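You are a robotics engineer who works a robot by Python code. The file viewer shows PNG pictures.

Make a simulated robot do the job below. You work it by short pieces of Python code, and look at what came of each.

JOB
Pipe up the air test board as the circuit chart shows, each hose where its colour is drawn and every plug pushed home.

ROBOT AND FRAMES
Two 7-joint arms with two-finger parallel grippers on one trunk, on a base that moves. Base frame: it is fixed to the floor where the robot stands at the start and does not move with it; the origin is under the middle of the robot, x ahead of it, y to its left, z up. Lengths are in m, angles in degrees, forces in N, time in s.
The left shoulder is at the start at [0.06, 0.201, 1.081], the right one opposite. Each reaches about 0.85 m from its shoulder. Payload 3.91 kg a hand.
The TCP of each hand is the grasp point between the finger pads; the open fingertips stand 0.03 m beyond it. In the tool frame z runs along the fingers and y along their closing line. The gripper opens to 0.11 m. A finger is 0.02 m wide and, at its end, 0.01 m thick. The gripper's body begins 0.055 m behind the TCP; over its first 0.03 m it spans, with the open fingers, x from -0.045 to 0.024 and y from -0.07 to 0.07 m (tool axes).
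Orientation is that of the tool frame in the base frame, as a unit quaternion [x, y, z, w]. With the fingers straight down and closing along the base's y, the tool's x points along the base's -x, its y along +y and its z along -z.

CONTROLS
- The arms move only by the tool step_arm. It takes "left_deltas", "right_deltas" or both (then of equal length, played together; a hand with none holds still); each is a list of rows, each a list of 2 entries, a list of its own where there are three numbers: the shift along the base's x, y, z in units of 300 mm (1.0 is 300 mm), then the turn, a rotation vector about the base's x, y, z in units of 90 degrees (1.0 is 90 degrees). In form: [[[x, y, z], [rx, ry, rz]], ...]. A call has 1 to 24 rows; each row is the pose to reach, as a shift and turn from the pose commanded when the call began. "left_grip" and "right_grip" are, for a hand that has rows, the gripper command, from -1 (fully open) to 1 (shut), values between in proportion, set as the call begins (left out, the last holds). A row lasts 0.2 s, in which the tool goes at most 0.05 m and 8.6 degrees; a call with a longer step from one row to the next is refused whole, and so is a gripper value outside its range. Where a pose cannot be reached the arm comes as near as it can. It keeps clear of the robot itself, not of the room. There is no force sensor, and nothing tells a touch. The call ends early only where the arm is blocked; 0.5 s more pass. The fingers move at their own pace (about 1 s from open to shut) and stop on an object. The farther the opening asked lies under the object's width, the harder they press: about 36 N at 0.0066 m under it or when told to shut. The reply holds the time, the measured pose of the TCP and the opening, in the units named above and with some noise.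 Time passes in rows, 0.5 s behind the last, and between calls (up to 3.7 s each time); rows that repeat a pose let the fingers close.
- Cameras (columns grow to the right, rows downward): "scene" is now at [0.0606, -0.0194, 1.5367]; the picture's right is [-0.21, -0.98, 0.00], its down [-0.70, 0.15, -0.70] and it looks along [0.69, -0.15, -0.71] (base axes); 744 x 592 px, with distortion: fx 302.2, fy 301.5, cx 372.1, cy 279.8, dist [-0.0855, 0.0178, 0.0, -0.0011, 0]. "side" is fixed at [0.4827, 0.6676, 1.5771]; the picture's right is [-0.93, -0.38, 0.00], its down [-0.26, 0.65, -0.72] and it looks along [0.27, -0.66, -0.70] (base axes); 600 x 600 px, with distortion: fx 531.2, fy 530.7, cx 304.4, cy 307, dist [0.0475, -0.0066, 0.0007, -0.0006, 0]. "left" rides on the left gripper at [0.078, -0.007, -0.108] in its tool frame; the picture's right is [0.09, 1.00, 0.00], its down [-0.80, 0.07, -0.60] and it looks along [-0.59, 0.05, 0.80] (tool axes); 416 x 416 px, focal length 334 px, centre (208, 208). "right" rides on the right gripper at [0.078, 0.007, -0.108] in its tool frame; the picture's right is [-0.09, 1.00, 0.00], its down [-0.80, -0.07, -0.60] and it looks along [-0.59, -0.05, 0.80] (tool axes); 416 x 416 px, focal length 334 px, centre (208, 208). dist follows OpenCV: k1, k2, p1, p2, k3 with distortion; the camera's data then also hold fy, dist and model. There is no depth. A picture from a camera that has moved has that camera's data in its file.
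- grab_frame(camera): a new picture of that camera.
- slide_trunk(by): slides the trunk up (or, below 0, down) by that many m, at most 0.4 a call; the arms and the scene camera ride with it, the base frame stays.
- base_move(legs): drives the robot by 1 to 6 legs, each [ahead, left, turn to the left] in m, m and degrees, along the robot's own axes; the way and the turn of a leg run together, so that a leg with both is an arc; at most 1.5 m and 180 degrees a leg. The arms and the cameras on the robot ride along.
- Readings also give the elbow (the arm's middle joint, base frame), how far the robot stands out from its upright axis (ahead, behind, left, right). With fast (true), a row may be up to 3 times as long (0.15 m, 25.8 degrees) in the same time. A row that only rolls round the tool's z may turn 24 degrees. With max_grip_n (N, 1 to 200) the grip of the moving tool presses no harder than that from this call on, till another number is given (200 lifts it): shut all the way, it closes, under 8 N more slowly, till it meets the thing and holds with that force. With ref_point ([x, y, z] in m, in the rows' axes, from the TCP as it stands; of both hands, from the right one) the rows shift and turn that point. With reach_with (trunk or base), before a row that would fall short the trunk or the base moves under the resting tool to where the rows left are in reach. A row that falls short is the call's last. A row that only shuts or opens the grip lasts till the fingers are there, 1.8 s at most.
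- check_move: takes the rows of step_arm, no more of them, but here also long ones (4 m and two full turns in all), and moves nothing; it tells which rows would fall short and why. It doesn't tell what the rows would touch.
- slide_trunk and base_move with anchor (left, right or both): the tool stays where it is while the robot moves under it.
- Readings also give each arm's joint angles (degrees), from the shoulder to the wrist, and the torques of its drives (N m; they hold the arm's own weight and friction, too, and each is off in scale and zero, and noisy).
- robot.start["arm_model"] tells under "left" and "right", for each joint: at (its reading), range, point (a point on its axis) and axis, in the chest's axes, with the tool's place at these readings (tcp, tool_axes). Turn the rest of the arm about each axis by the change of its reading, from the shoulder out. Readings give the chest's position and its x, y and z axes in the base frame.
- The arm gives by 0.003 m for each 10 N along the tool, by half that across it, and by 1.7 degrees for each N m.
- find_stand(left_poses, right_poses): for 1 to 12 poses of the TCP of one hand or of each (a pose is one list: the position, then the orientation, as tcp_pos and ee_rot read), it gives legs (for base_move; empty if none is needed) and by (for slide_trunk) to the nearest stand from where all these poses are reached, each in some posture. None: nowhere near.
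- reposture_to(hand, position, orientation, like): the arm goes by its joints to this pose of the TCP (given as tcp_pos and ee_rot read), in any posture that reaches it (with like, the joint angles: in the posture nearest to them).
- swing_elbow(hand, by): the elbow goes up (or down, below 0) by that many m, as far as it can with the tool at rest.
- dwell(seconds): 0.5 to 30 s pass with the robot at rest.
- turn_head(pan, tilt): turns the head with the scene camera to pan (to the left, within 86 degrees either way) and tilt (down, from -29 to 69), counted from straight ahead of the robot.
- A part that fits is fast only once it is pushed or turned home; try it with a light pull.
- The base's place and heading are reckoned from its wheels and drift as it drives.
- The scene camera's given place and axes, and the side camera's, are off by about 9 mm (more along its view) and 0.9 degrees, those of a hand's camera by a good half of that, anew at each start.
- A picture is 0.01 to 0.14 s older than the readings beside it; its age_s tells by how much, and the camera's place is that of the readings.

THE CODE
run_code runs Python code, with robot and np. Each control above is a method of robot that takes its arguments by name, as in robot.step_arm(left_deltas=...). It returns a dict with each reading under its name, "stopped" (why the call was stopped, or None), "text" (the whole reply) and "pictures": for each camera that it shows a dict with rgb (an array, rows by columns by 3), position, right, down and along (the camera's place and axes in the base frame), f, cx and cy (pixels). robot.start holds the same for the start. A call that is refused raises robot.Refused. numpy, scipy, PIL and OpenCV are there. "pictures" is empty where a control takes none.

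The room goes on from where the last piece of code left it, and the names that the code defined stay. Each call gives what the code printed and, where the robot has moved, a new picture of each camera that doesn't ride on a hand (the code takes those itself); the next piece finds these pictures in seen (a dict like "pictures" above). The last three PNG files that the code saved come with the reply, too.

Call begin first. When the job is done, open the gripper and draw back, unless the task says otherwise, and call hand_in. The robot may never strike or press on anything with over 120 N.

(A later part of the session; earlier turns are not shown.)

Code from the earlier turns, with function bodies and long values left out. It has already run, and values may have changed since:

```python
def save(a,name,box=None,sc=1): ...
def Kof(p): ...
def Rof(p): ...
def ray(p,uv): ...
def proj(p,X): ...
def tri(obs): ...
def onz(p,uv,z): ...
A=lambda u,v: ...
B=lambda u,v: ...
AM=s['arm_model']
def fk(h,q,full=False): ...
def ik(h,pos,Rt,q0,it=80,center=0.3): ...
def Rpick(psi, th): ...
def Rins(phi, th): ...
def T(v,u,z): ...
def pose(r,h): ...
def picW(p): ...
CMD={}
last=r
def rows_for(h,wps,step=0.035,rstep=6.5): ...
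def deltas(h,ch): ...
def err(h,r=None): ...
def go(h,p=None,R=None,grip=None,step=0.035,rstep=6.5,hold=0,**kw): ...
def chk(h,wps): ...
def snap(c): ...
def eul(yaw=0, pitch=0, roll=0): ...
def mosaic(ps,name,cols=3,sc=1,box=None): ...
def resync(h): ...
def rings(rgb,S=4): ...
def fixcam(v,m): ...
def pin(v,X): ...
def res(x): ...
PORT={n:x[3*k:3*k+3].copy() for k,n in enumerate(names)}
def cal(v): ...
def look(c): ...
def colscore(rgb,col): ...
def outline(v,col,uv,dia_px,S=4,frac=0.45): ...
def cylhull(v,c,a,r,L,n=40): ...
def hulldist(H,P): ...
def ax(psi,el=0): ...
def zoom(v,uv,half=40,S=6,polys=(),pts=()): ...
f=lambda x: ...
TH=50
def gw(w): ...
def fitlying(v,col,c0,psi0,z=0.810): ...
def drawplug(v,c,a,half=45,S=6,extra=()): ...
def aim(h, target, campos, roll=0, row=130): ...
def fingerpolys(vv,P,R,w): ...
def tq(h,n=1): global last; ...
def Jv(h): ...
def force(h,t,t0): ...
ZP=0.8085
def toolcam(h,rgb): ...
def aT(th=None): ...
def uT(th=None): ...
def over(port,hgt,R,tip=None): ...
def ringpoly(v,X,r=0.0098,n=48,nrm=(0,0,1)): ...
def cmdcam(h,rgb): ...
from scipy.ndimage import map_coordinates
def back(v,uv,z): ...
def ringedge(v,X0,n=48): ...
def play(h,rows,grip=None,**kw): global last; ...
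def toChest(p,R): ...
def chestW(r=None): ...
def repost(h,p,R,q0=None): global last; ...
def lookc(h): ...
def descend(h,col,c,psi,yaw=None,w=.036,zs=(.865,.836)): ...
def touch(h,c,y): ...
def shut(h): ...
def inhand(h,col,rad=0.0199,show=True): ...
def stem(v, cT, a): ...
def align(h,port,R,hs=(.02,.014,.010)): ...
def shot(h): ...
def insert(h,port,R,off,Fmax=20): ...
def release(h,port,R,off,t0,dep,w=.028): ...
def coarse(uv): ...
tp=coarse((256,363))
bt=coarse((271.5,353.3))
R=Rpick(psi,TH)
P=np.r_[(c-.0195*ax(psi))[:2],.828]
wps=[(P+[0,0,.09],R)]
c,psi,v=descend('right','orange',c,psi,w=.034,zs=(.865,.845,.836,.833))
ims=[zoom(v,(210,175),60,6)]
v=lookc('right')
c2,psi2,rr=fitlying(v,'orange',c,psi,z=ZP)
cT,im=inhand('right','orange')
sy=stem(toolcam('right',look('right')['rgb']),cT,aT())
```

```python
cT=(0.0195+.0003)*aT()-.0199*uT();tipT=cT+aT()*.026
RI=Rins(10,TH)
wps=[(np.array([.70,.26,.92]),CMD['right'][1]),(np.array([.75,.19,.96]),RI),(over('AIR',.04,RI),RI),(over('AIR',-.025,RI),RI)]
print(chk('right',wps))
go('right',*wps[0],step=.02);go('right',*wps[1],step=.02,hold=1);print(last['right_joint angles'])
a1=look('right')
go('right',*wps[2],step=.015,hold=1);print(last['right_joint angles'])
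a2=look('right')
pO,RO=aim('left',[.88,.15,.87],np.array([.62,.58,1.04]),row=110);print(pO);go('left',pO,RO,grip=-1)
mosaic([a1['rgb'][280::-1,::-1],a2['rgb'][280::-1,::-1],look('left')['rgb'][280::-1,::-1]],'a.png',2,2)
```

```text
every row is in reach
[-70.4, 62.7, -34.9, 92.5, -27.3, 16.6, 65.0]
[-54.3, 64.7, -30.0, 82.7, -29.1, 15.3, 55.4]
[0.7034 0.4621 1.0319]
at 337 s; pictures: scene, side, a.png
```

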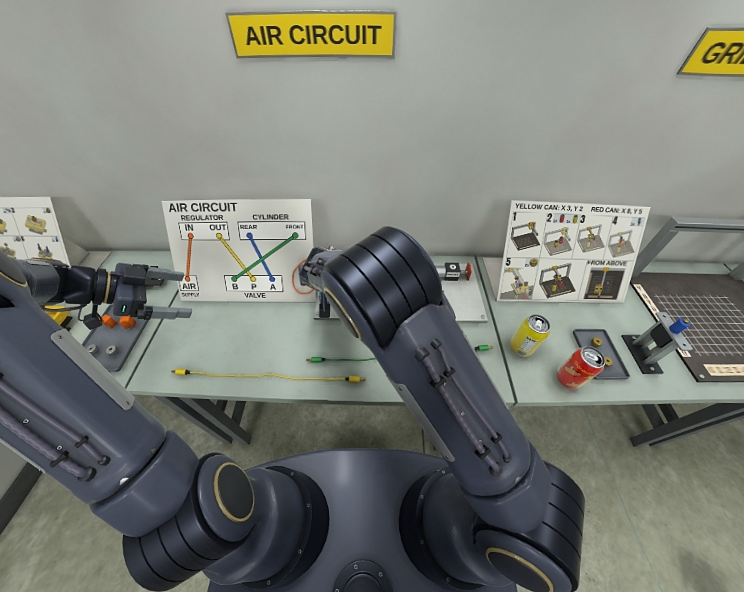

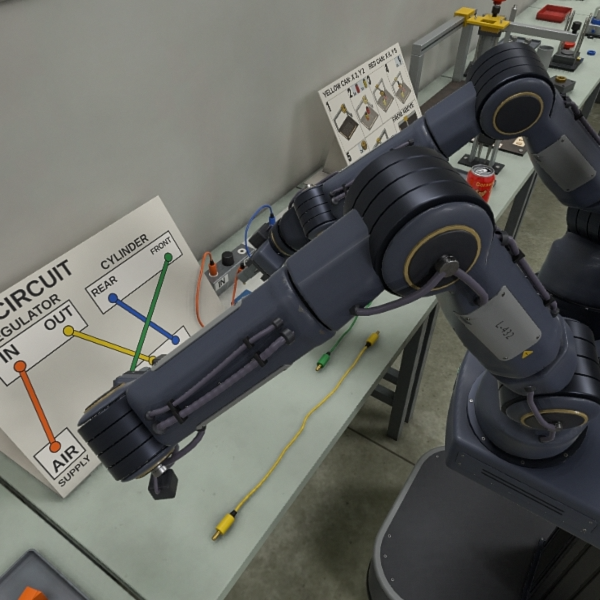

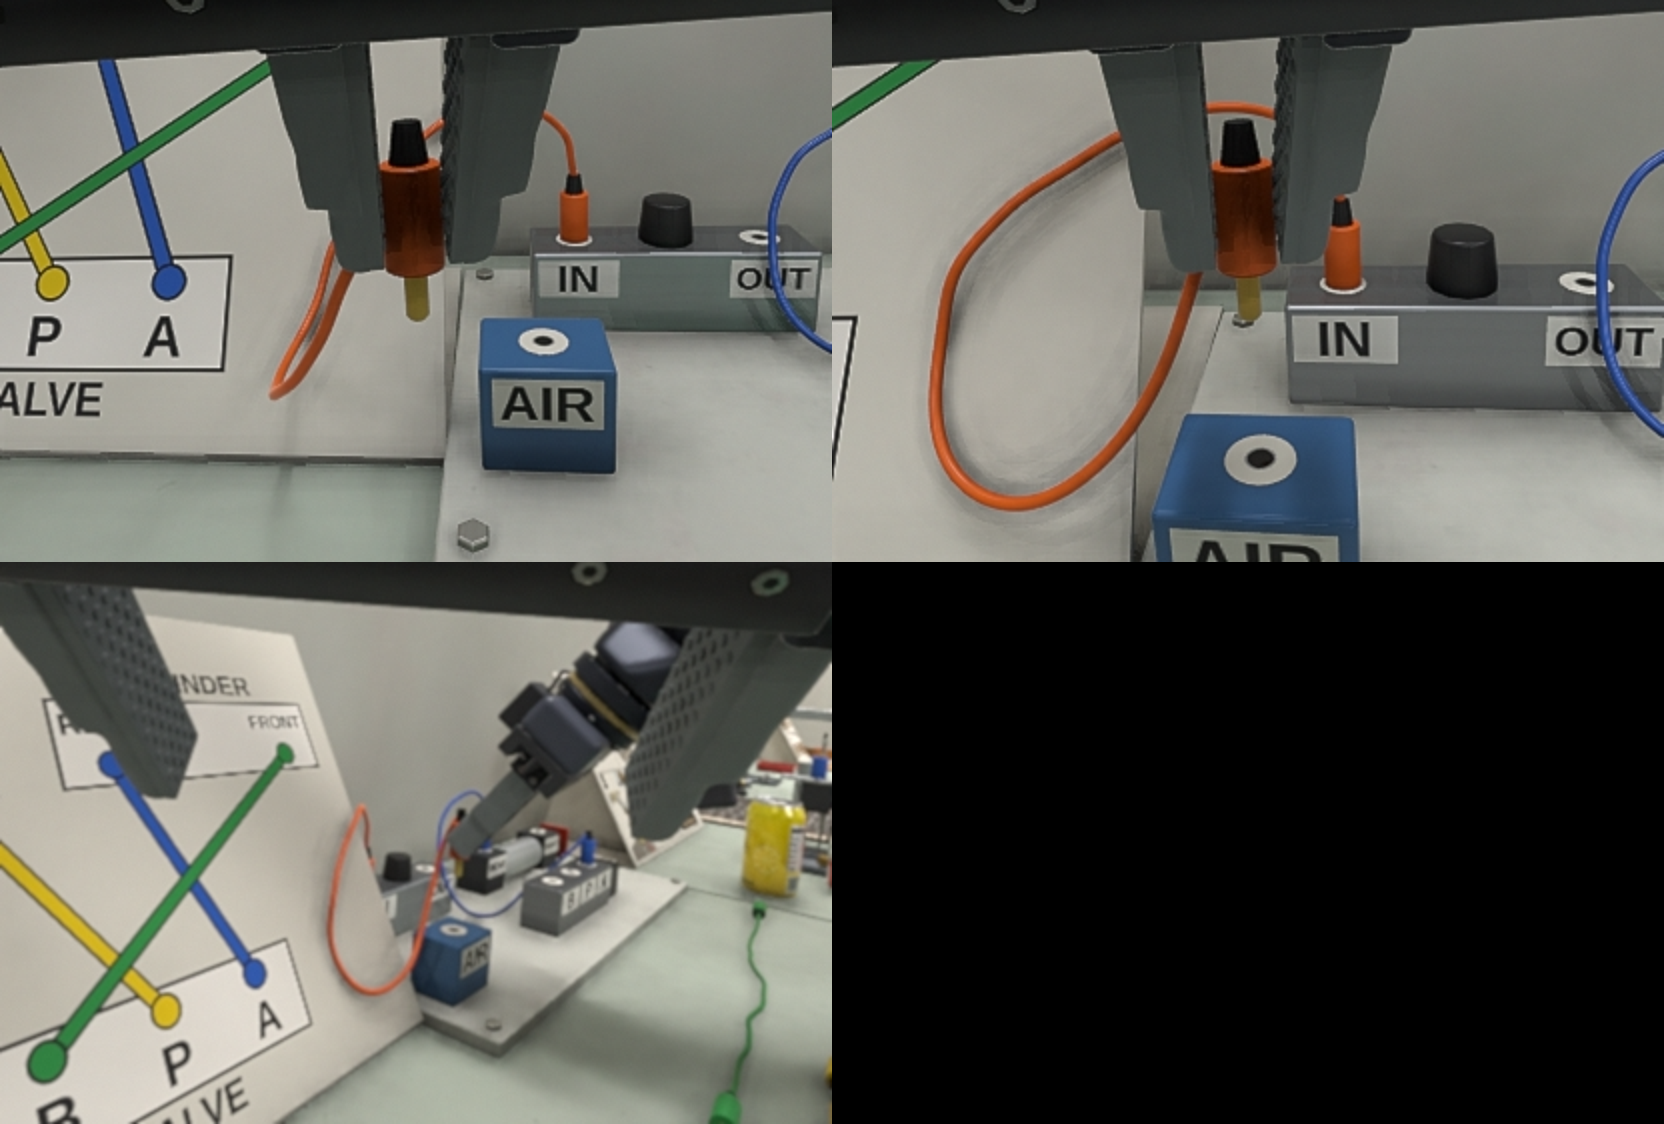

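```python
off=align('right','AIR',RI)
def verify(h,o,port,R,off):
    go(h,over(port,.003,R)+off,R,hold=1);vo=look(o)
    vo['rgb']=np.mean([look(o)['rgb'].astype(float) for i in range(3)],0).astype(np.uint8)
    mosaic([zoom(vo,pin(vo,PORT[port]+[0,0,.008]),18,20)[::-1,::-1],zoom(look(h),(210,130),40,9)[::-1,::-1]],'b.png',2)
verify('right','left','AIR',RI,off)
```

```text
0.02 plane [-1.5879  0.0128  0.    ] size [ 0.3909  0.2837 -1.3364] 48 err [0.2282 1.286  0.3298]
0.014 plane [-0.114  0.339  0.   ] size [ 0.3384  0.4013 -0.2843] 48 err [-0.0636  1.7386 -0.6702]
0.01 plane [0.0511 1.3244 0.    ] size [ 1.3529  1.512  -0.7824] 48 err [-0.9418 -1.0807 -1.2702]
off [0.1948 0.3701 0.    ]
at 340 s; pictures: scene, side, a.png, b.png
```

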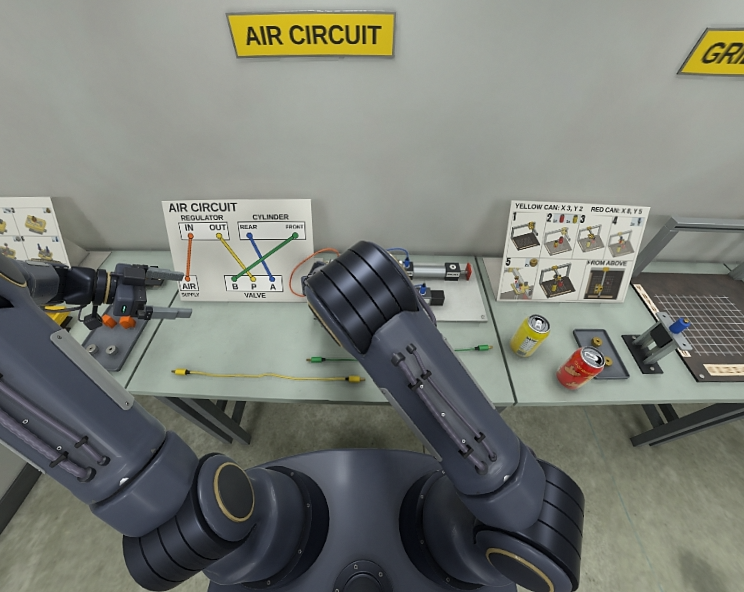

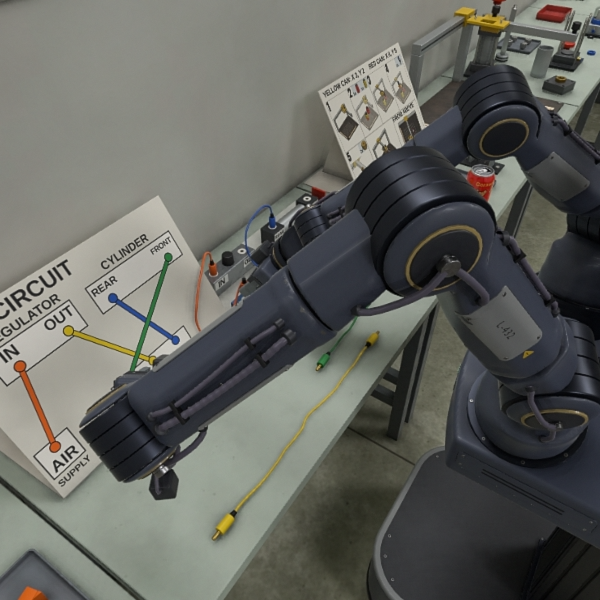

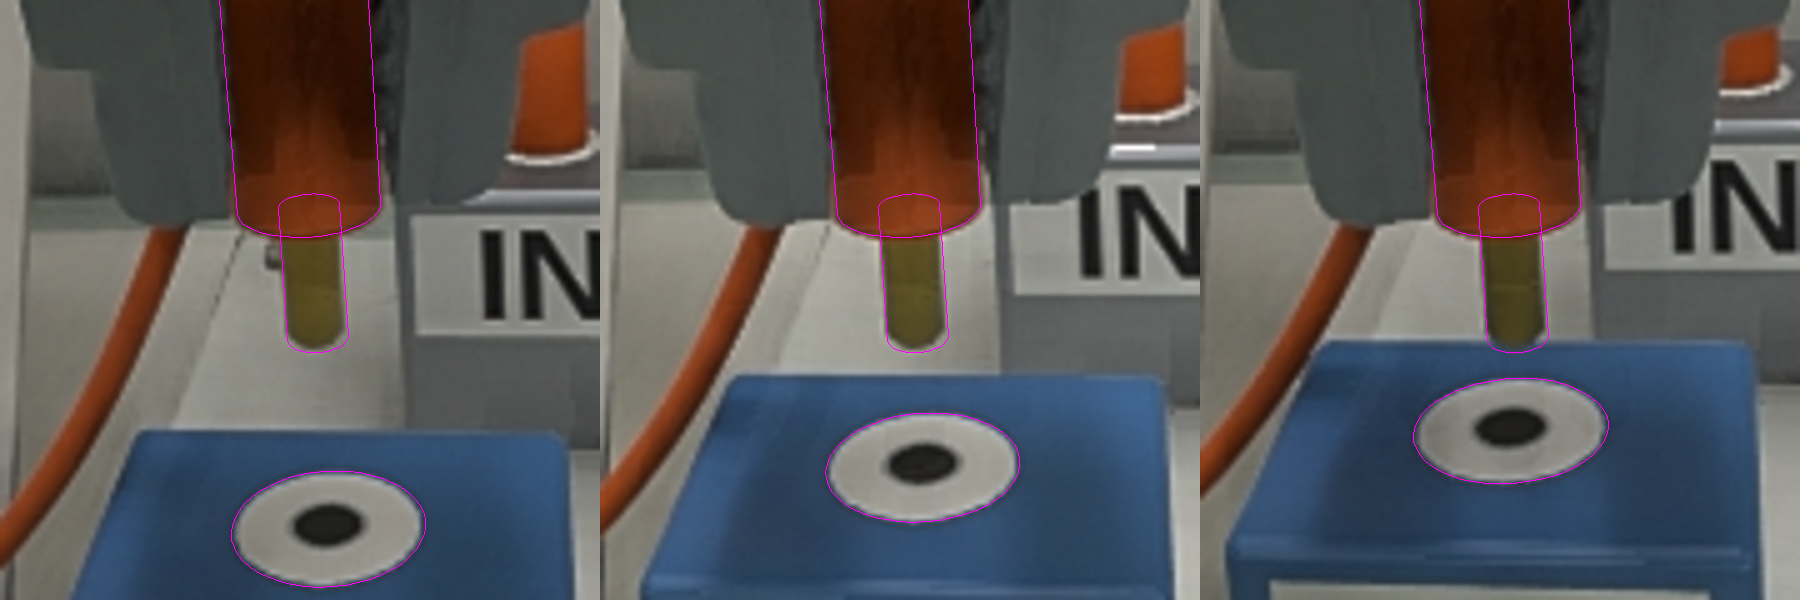

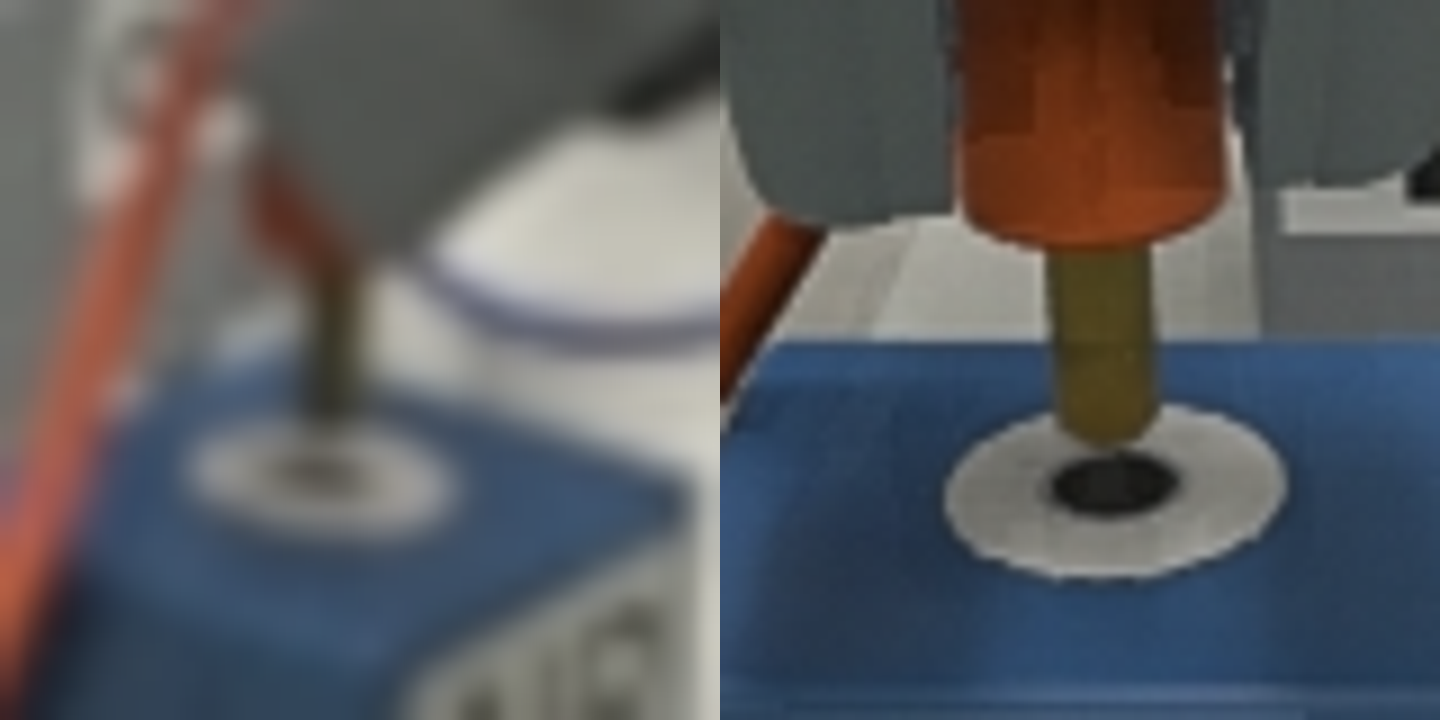

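```python
off=off+[.0003,0,0]
off2,t0,hg,dep,e=insert('right','AIR',RI,off)
```

```text
0.0 off [0.5 0.4] depth 0.5 F [ 0.1  0.1 -0.3]
-2.0 off [0.5 0.4] depth 1.3 F [-0.1  0.2  0.1]
-4.0 off [0.5 0.4] depth 3.6 F [-0.8  1.   1.4]
-6.0 off [0.4 0.5] depth 5.8 F [-0.6  0.6  3.3]
-8.0 off [0.3 0.6] depth 5.6 F [-1.2  0.6  5.1]
-10.0 off [0.1 0.7] depth 7.3 F [-0.5  0.8  3.3]
-12.0 off [0.  0.8] depth 10.1 F [-1.5 -0.1  6.6]
-14.0 off [-0.2  0.8] depth 9.0 F [-2.   0.   8.1]
-16.0 off [-0.6  0.8] depth 10.1 F [-2.  -0.2 10.7]
-18.0 off [-0.9  0.8] depth 11.4 F [-2.5 -0.6 13.2]
-20.0 off [-1.3  0.7] depth 14.1 F [-0.1  0.1  9.9]
-22.0 off [-1.3  0.7] depth 14.5 F [-2.2 -0.3 11.8]
-24.0 off [-1.6  0.7] depth 16.0 F [-1.1 -1.  15.2]
-26.0 off [-1.8  0.5] depth 16.1 F [-1.7 -0.5 19.1]
-28.0 off [-2.1  0.4] depth 16.2 F [ 0.3 -0.4 22.7]
at 358 s; pictures: scene, side, a.png
```

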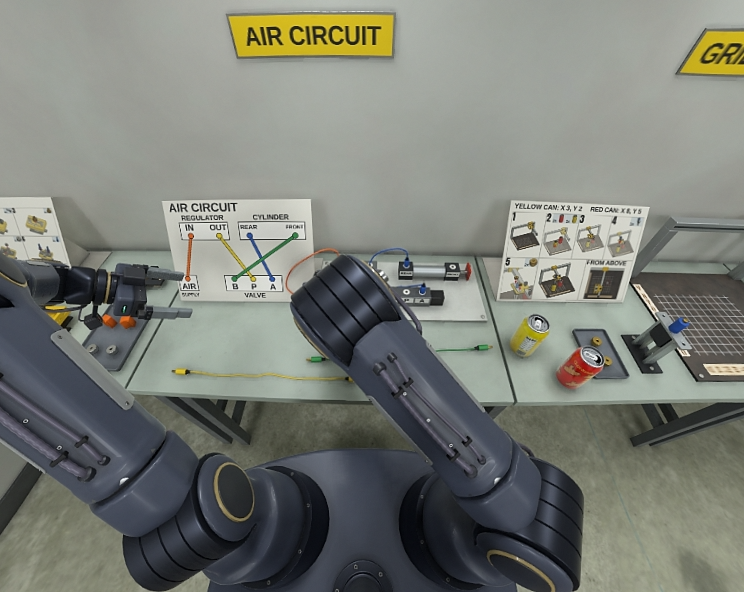

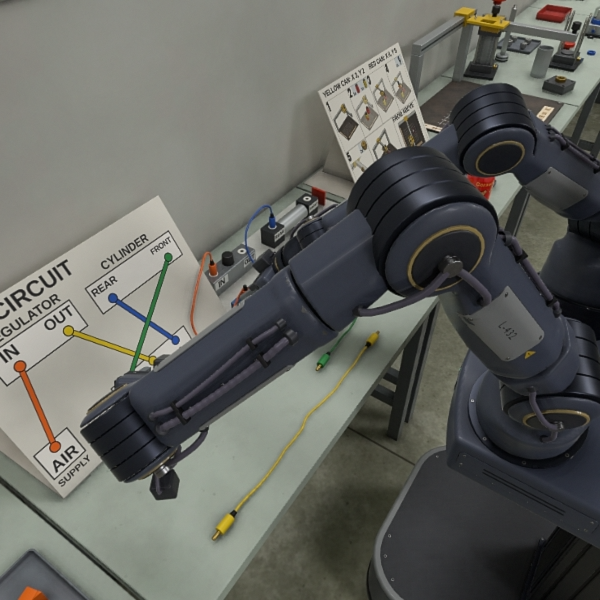

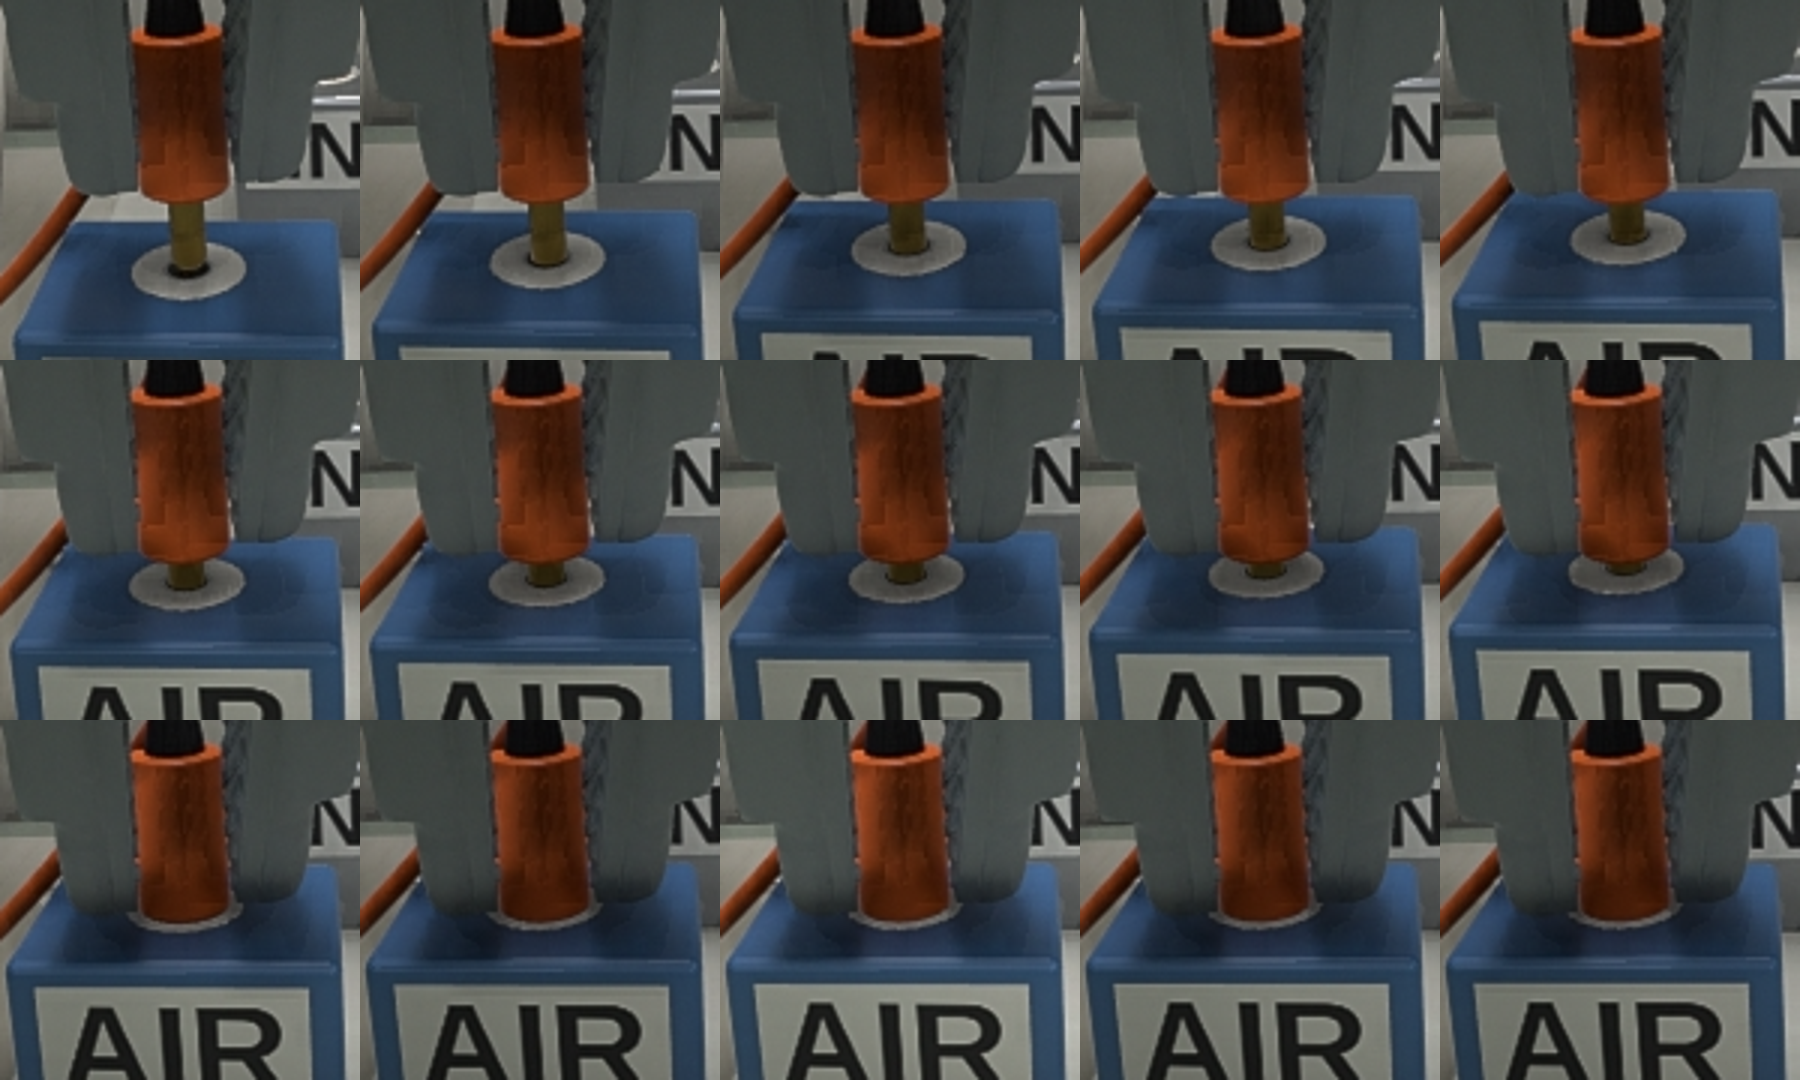

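```python
release('right','AIR',RI,np.array([-.0004,.0006,0]),t0,dep,w=.028)
go('right',[.80,.06,1.02],eul(0,10),grip=-1);b1=look('right')
go('right',[.86,.03,1.02],eul(0,-2));b2=look('right')
go('right',[.74,-.15,1.08],eul(0,0))
mosaic([b1['rgb'][280::-1,::-1],b2['rgb'][280::-1,::-1]],'c.png',2,2)
```

```text
pull -19.2 depth 15.8 [1.1 0.9 5.4]
pull -15.2 depth 15.7 [ 2.5  2.1 -0.1]
pull -13.7 depth 15.6 [ 3.7  2.8 -4. ]
0.0286 [0.3 0.3 0. ]
at 371 s; pictures: scene, side, a.png, b.png, c.png
```

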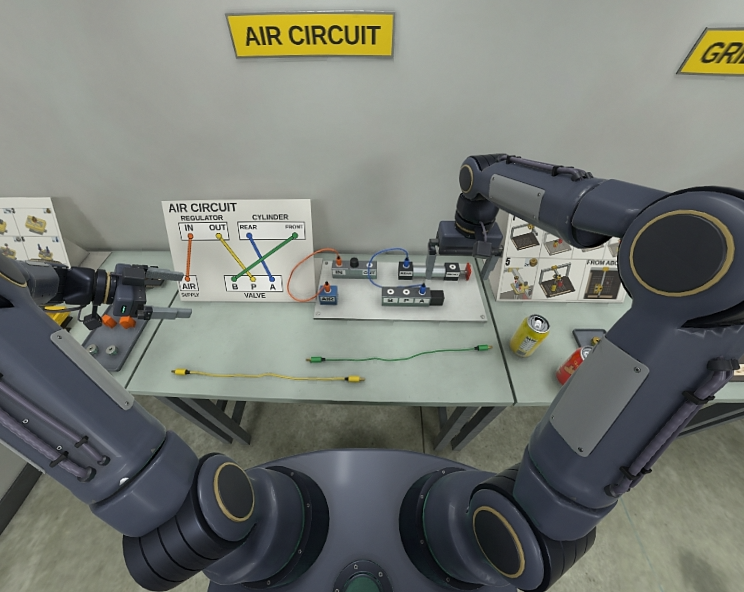

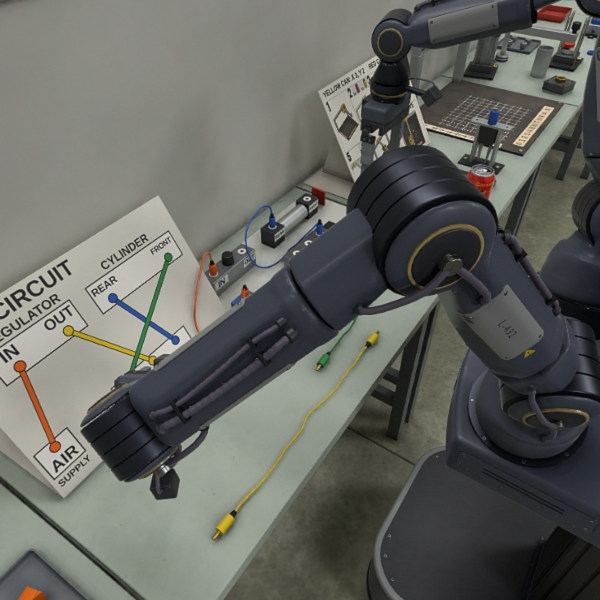

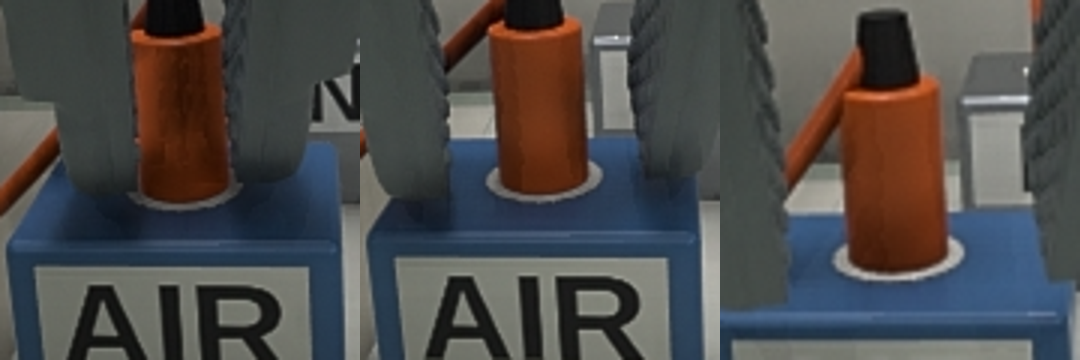

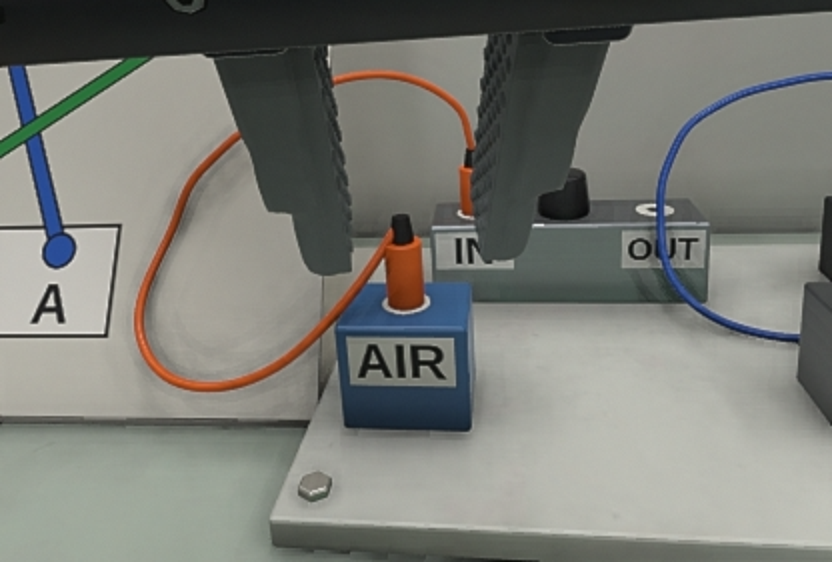

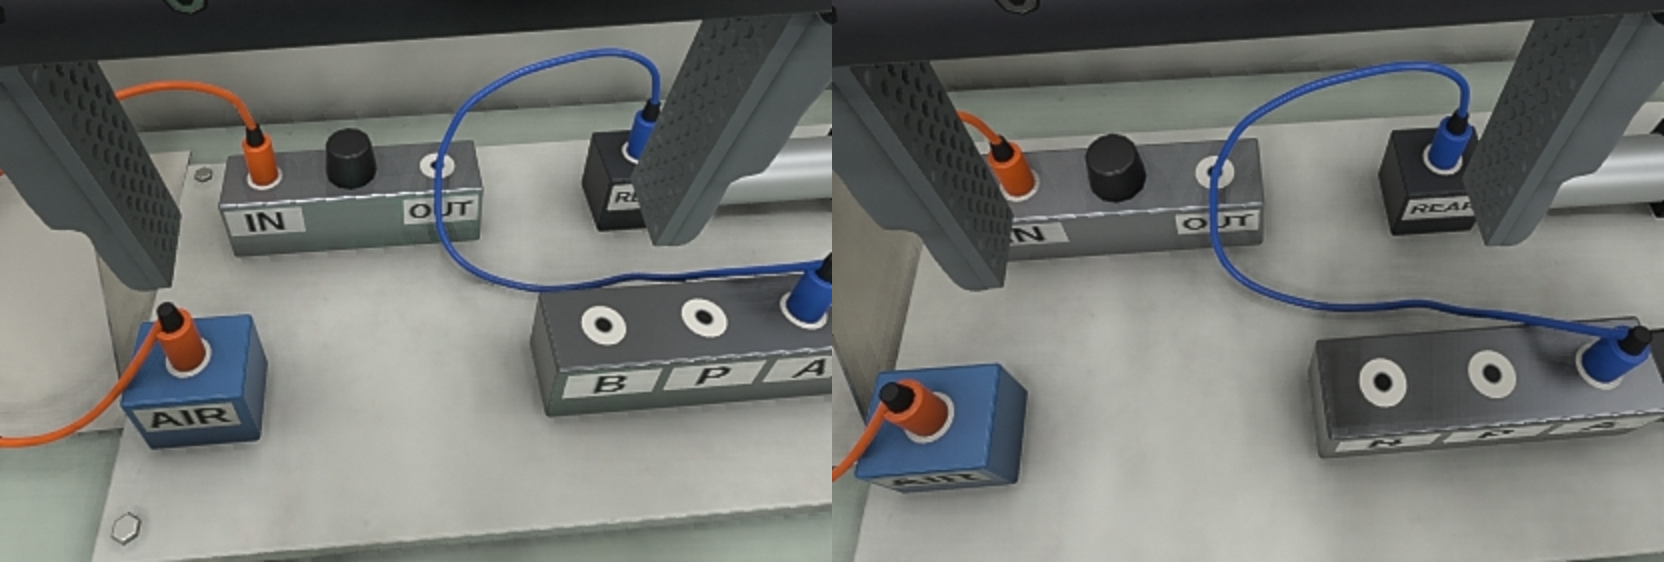

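```python
from scipy.ndimage import distance_transform_edt
go('left',*aim('left',[.93,.02,.88],np.array([.70,.30,1.02]),row=110),hold=1)
l1=look('left');save(l1['rgb'][280::-1,::-1].copy(),'a.png',None,2.5)
def hosemask(v,col,th=30): return colscore(v['rgb'],col)>th
DT=[distance_transform_edt(~hosemask(v,'blue',25)) for v in (b1,l1)]
pp=[(1466,95),(1440,68),(1400,66),(1340,77),(1280,102),(1240,130),(1222,155),(1215,180),(1215,215),(1218,250),(1240,283),(1300,303),(1400,303),(1500,315),(1580,328)]
for x_,y_ in pp:
    uv=(415-(x_-832)/2,280-y_/2);best=None
    for z in np.arange(.812,.96,.001):
        X=back(b2,uv,z)[0];s_=0
        for v,d in zip((b1,l1),DT):
            q=pin(v,X);s_+=map_coordinates(d,[[q[1]],[q[0]]],order=1,mode='nearest')[0]
        if best is None or s_<best[0]:best=(s_,X)
    print(best[1].round(3),round(best[0],1))
```

```text
[ 0.957 -0.073  0.908] 0.1
[ 0.962 -0.06   0.921] 0.0
[ 0.965 -0.044  0.921] 0.0
[ 0.965 -0.019  0.916] 0.0
[0.963 0.006 0.904] 0.0
[0.956 0.024 0.896] 0.0
[0.95  0.033 0.887] 0.0
[0.945 0.037 0.874] 0.0
[0.938 0.038 0.854] 0.0
[0.927 0.038 0.839] 0.0
[0.915 0.028 0.826] 0.0
[ 0.906 -0.001  0.816] 0.0
[ 0.9   -0.049  0.82 ] 1.5
[ 0.88  -0.083  0.85 ] 0.0
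[ 0.864 -0.103  0.872] 0.0
at 373 s; pictures: scene, side, a.png
```

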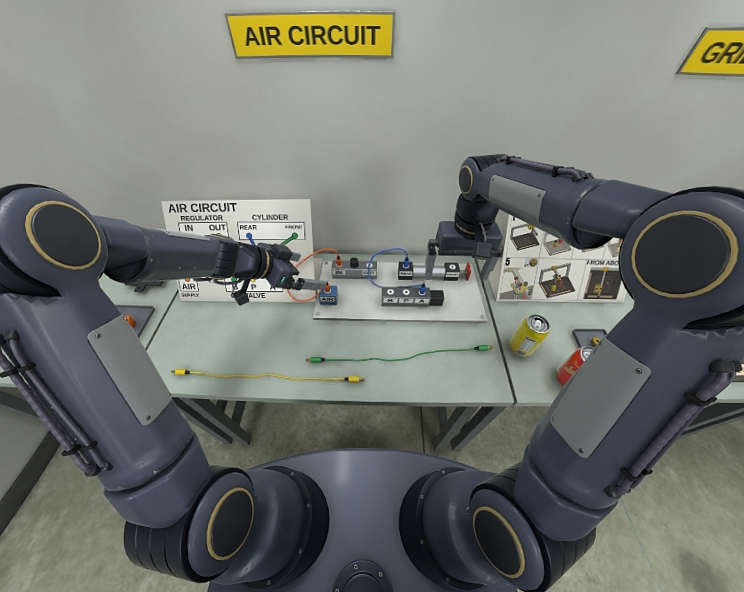

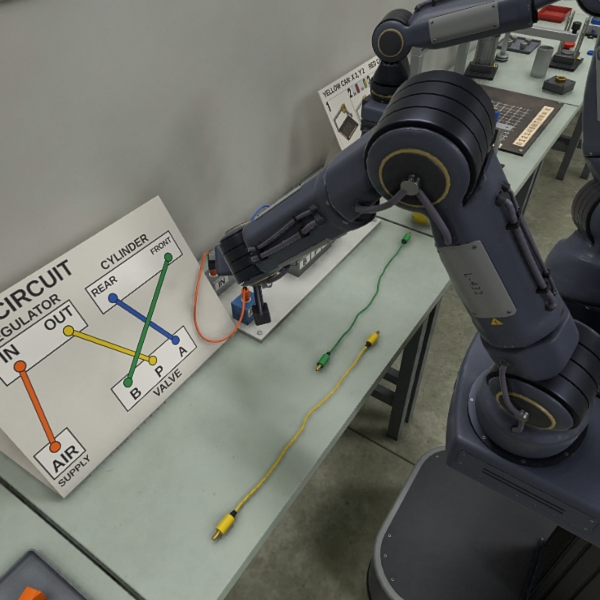

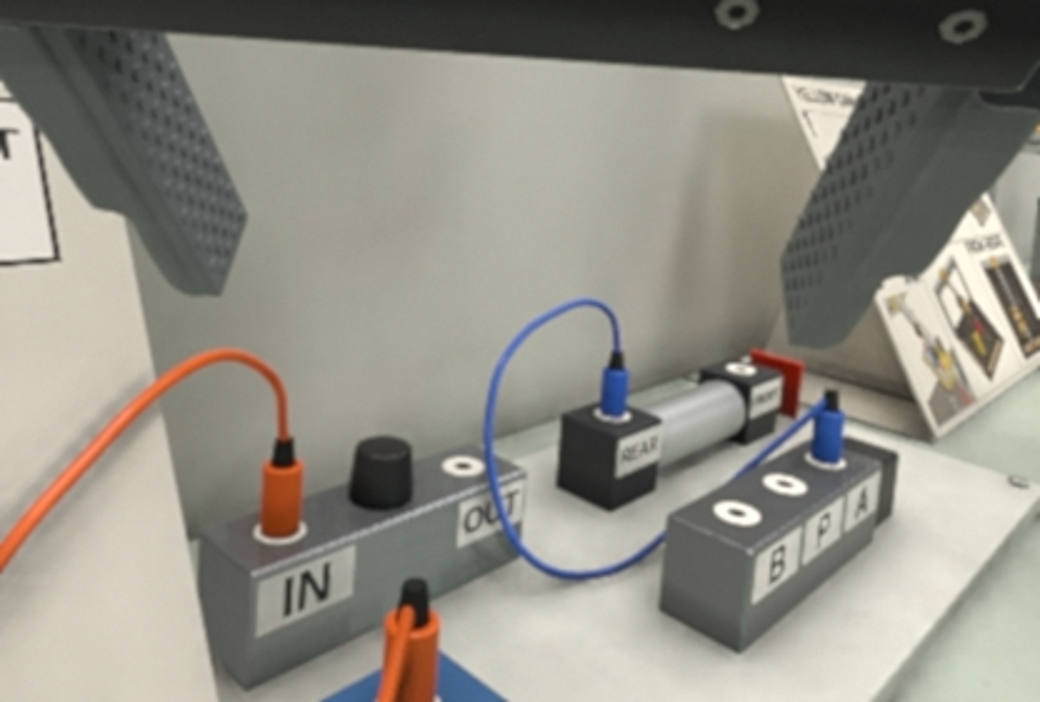

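```python
go('left',*aim('left',[.93,.02,.88],np.array([.66,.38,1.04]),row=110),hold=1)
print('regulator corners',back(b2,np.array([(415-(1264-832)/2,280-206/2),(415-(1257-832)/2,280-139/2)]),.857))
RP=eul(0,20)
def tipat(p,R): return np.array(p)-R[:,2]*.03
wps=[(tipat([.918,.066,.96],RP),RP),(tipat([.918,.066,.826],RP),RP),(tipat([.918,.0,.826],RP),RP)]
print(chk('right',wps))
go('right',[.82,.04,1.04],RP,grip=1)
go('right',*wps[0],hold=1);go('right',tipat([.918,.066,.88],RP),step=.015,hold=1)
mosaic([look('right')['rgb'][280::-1,::-1],look('left')['rgb'][280::-1,::-1]],'a.png',2,2);print(last['right_joint angles'])
```

```text
regulator corners [[0.939  0.0146 0.857 ]
 [0.9775 0.014  0.857 ]]
every row is in reach
[-29.0, 68.9, -12.6, 57.9, -20.7, 45.0, 35.6]
at 379 s; pictures: scene, side, a.png
```

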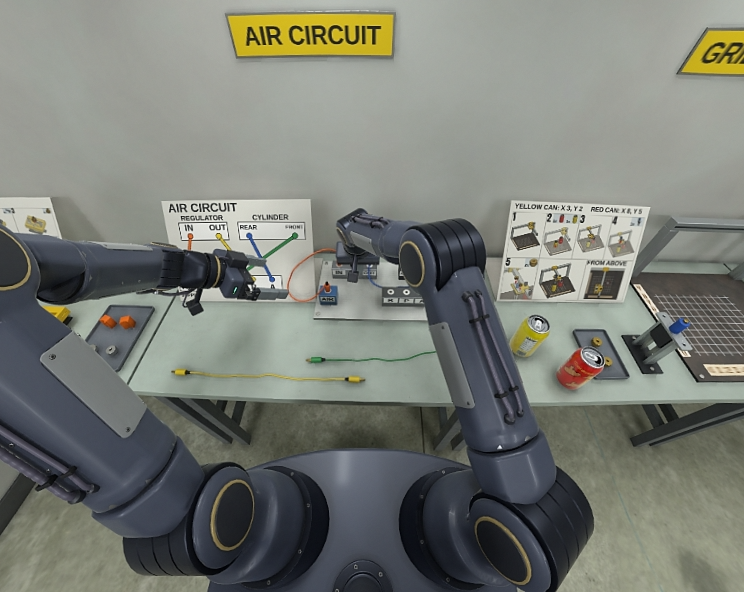

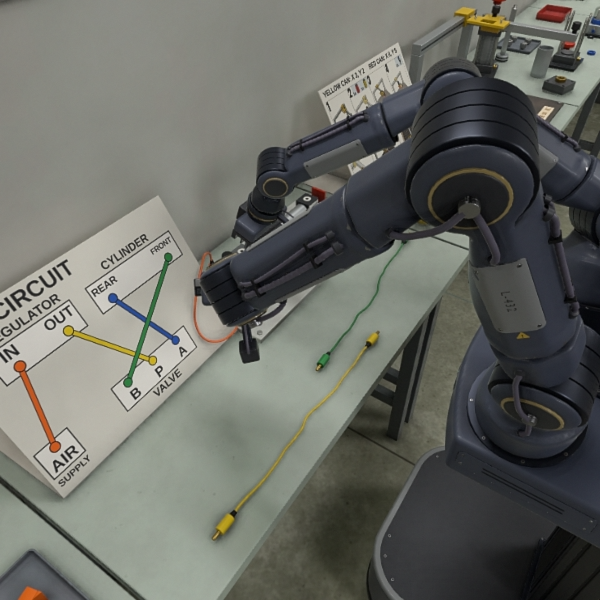

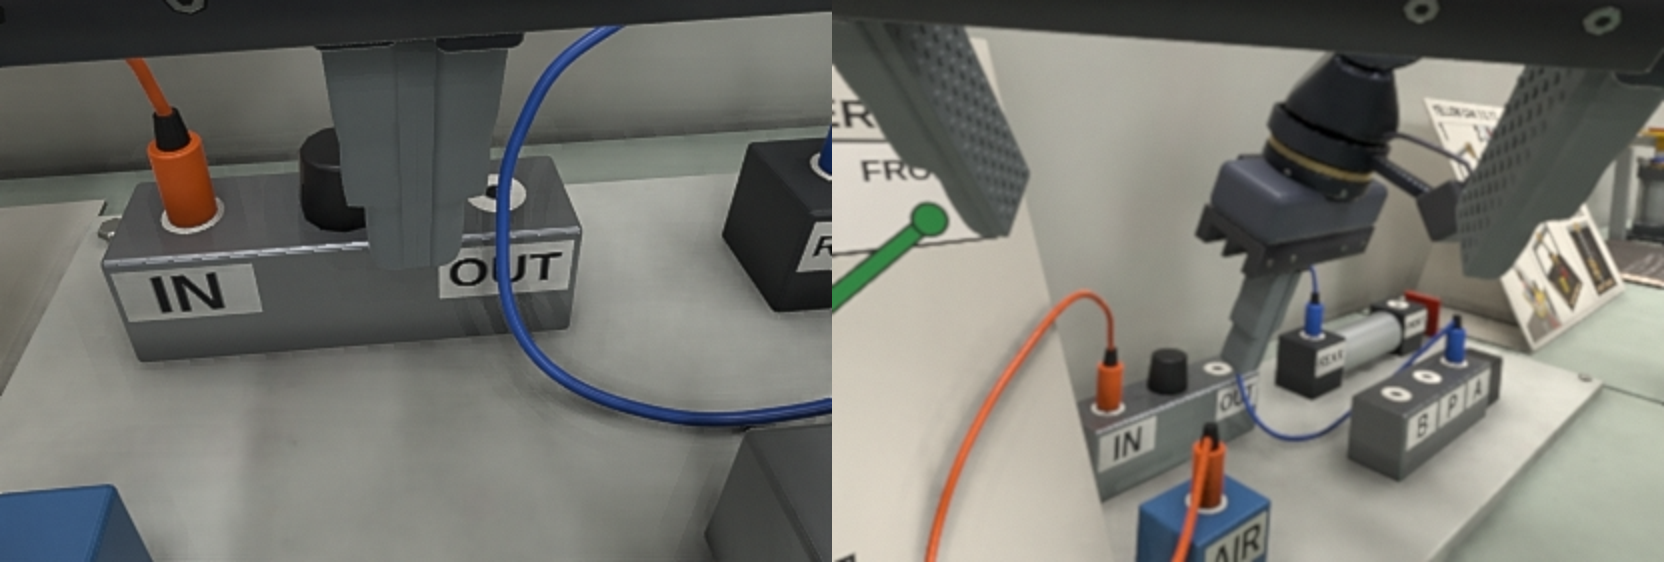

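```python
go('right',tipat([.921,.060,.828],RP),step=.012,hold=1);t0=tq('right',2)
ims=[]
for u in (.04,.025,.012,.0):
    go('right',tipat([.921,u,.828],RP),step=.006,hold=1);print(u,force('right',tq('right',2),t0).round(1))
    ims.append(look('right')['rgb'][280::-1,::-1])
mosaic(ims,'a.png',2,2);save(look('left')['rgb'][280::-1,::-1].copy(),'b.png',None,2.5)
```

```text
0.04 [-0.  -0.2  0.8]
0.025 [-0.2 -0.4  1.5]
0.012 [-0.2 -0.4  1.4]
0.0 [-0.2 -0.4  1.5]
at 387 s; pictures: scene, side, a.png, b.png
```

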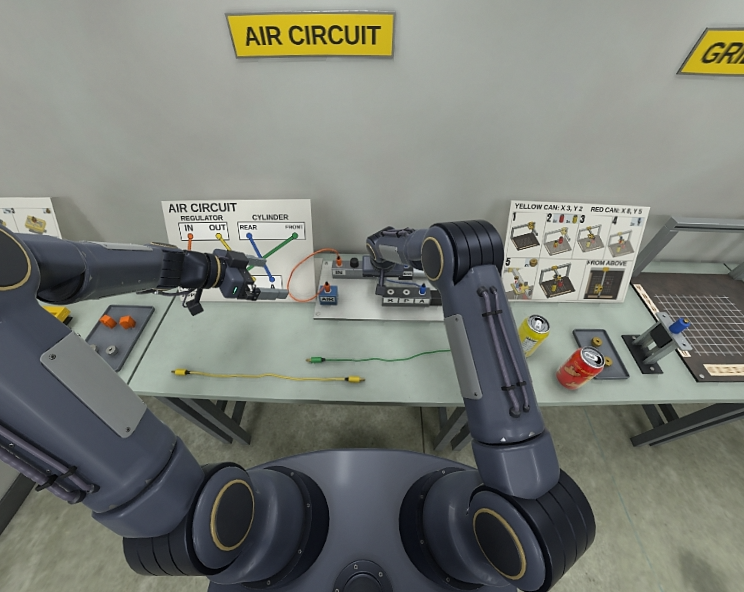

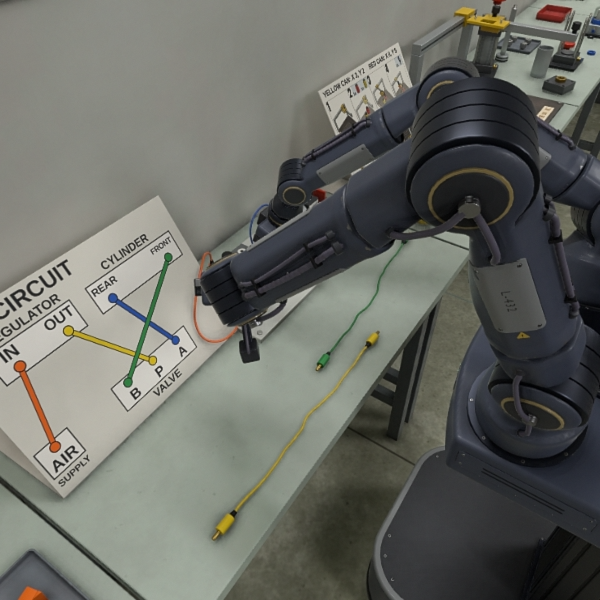

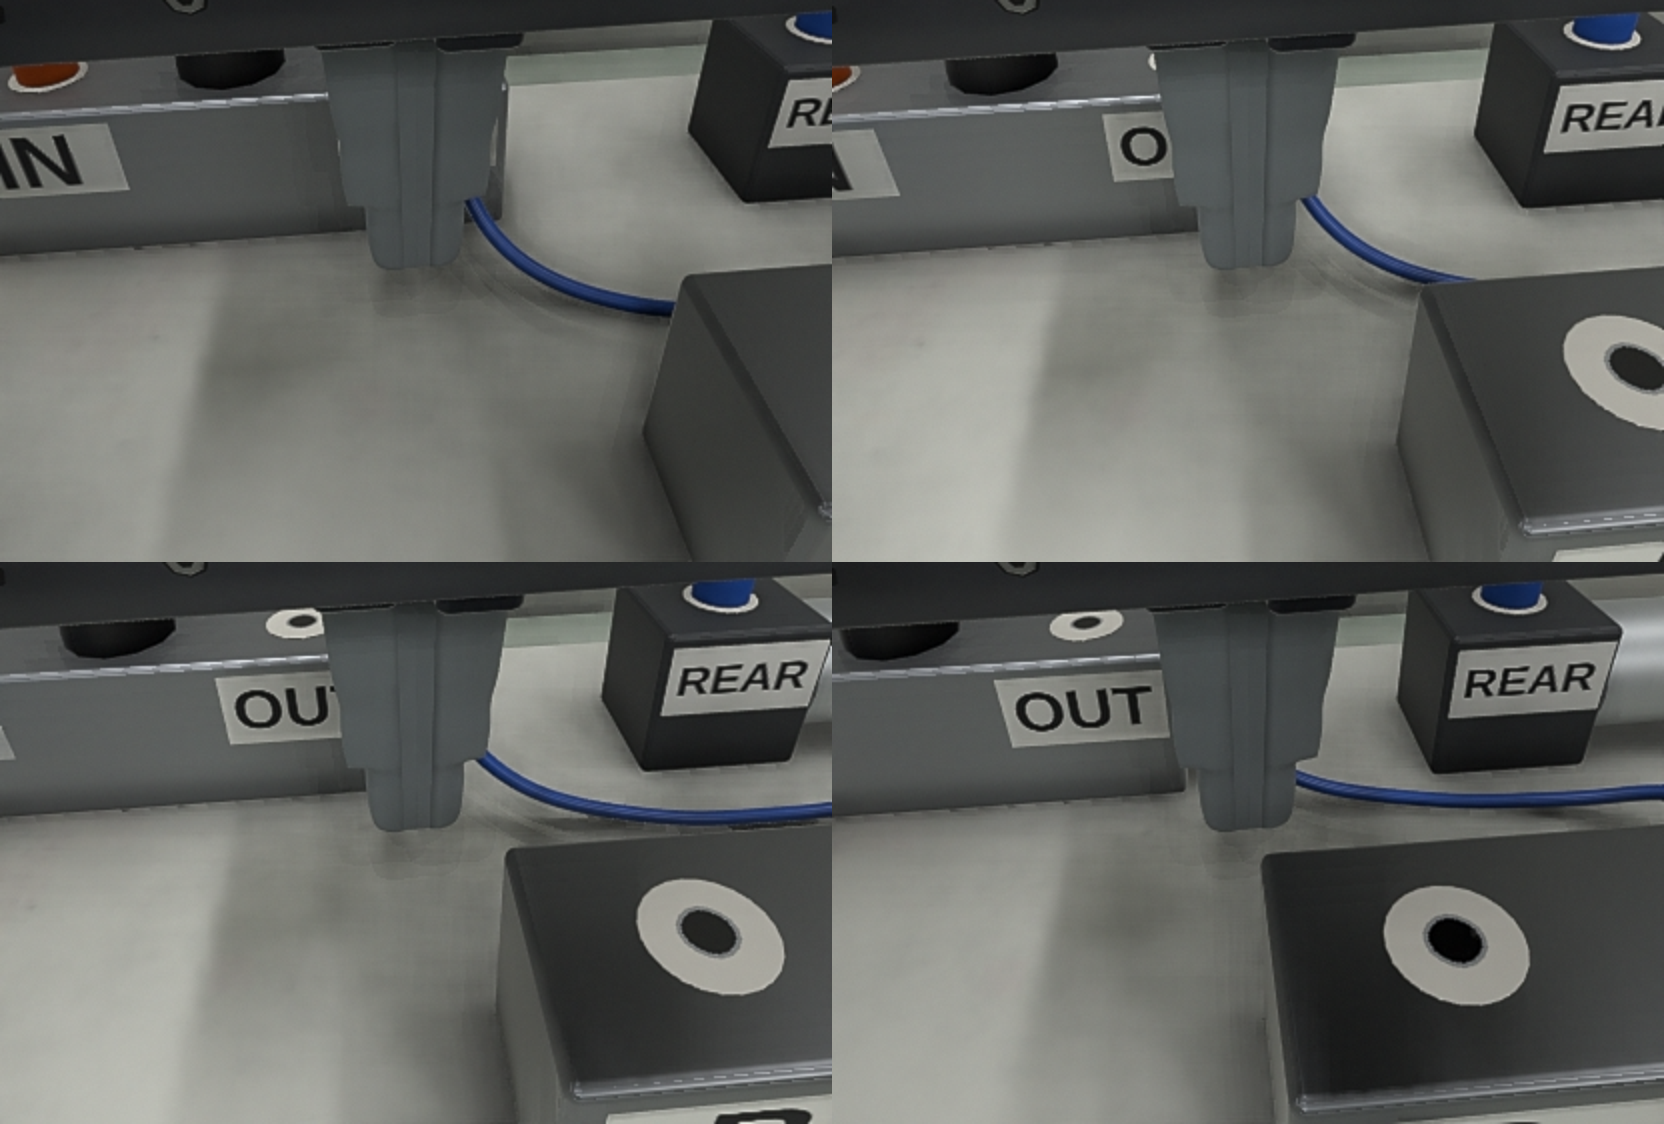

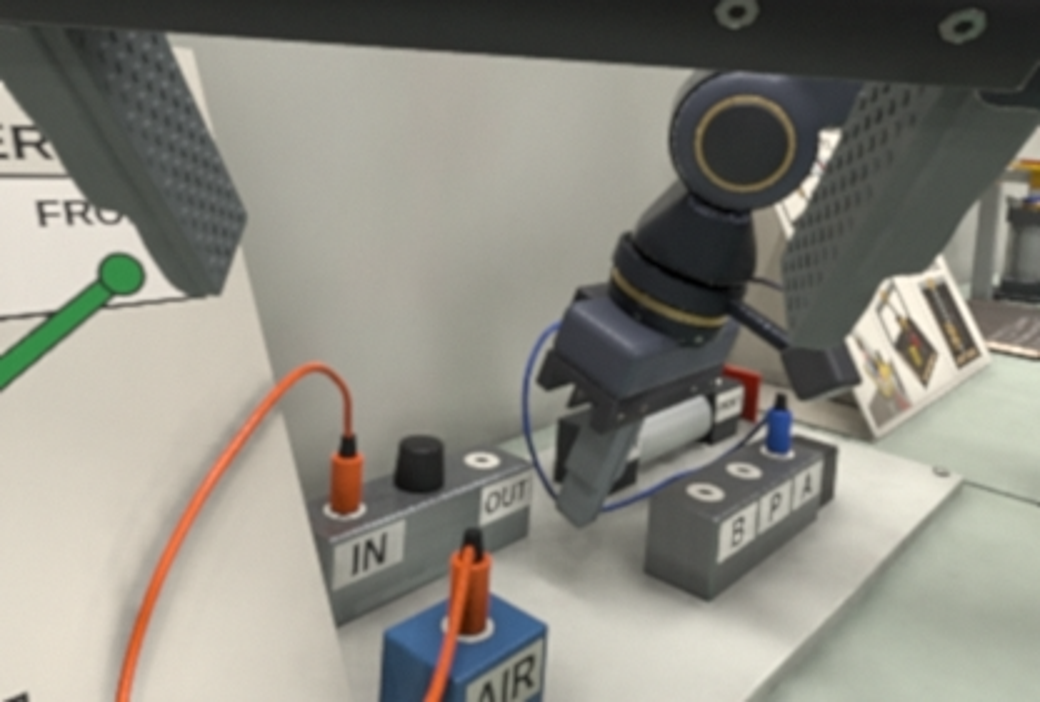

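```python
go('right',tipat([.924,-.016,.828],RP),step=.006);go('right',tipat([.942,-.014,.830],RP),step=.005,hold=1);print(force('right',tq('right',2),t0).round(1))
ims=[look('left')['rgb'][280::-1,::-1]]
go('right',tipat([.91,-.005,.84],RP),step=.008);go('right',tipat([.89,0,.93],RP),step=.015)
go('right',[.84,.0,1.02],eul(0,0),grip=-1,hold=3)
ims+=[look('left')['rgb'][280::-1,::-1]];b2=look('right');ims.append(b2['rgb'][280::-1,::-1])
mosaic(ims,'a.png',2,2)
```

```text
[ 0.  -0.8  0.5]
at 394 s; pictures: scene, side, a.png
```

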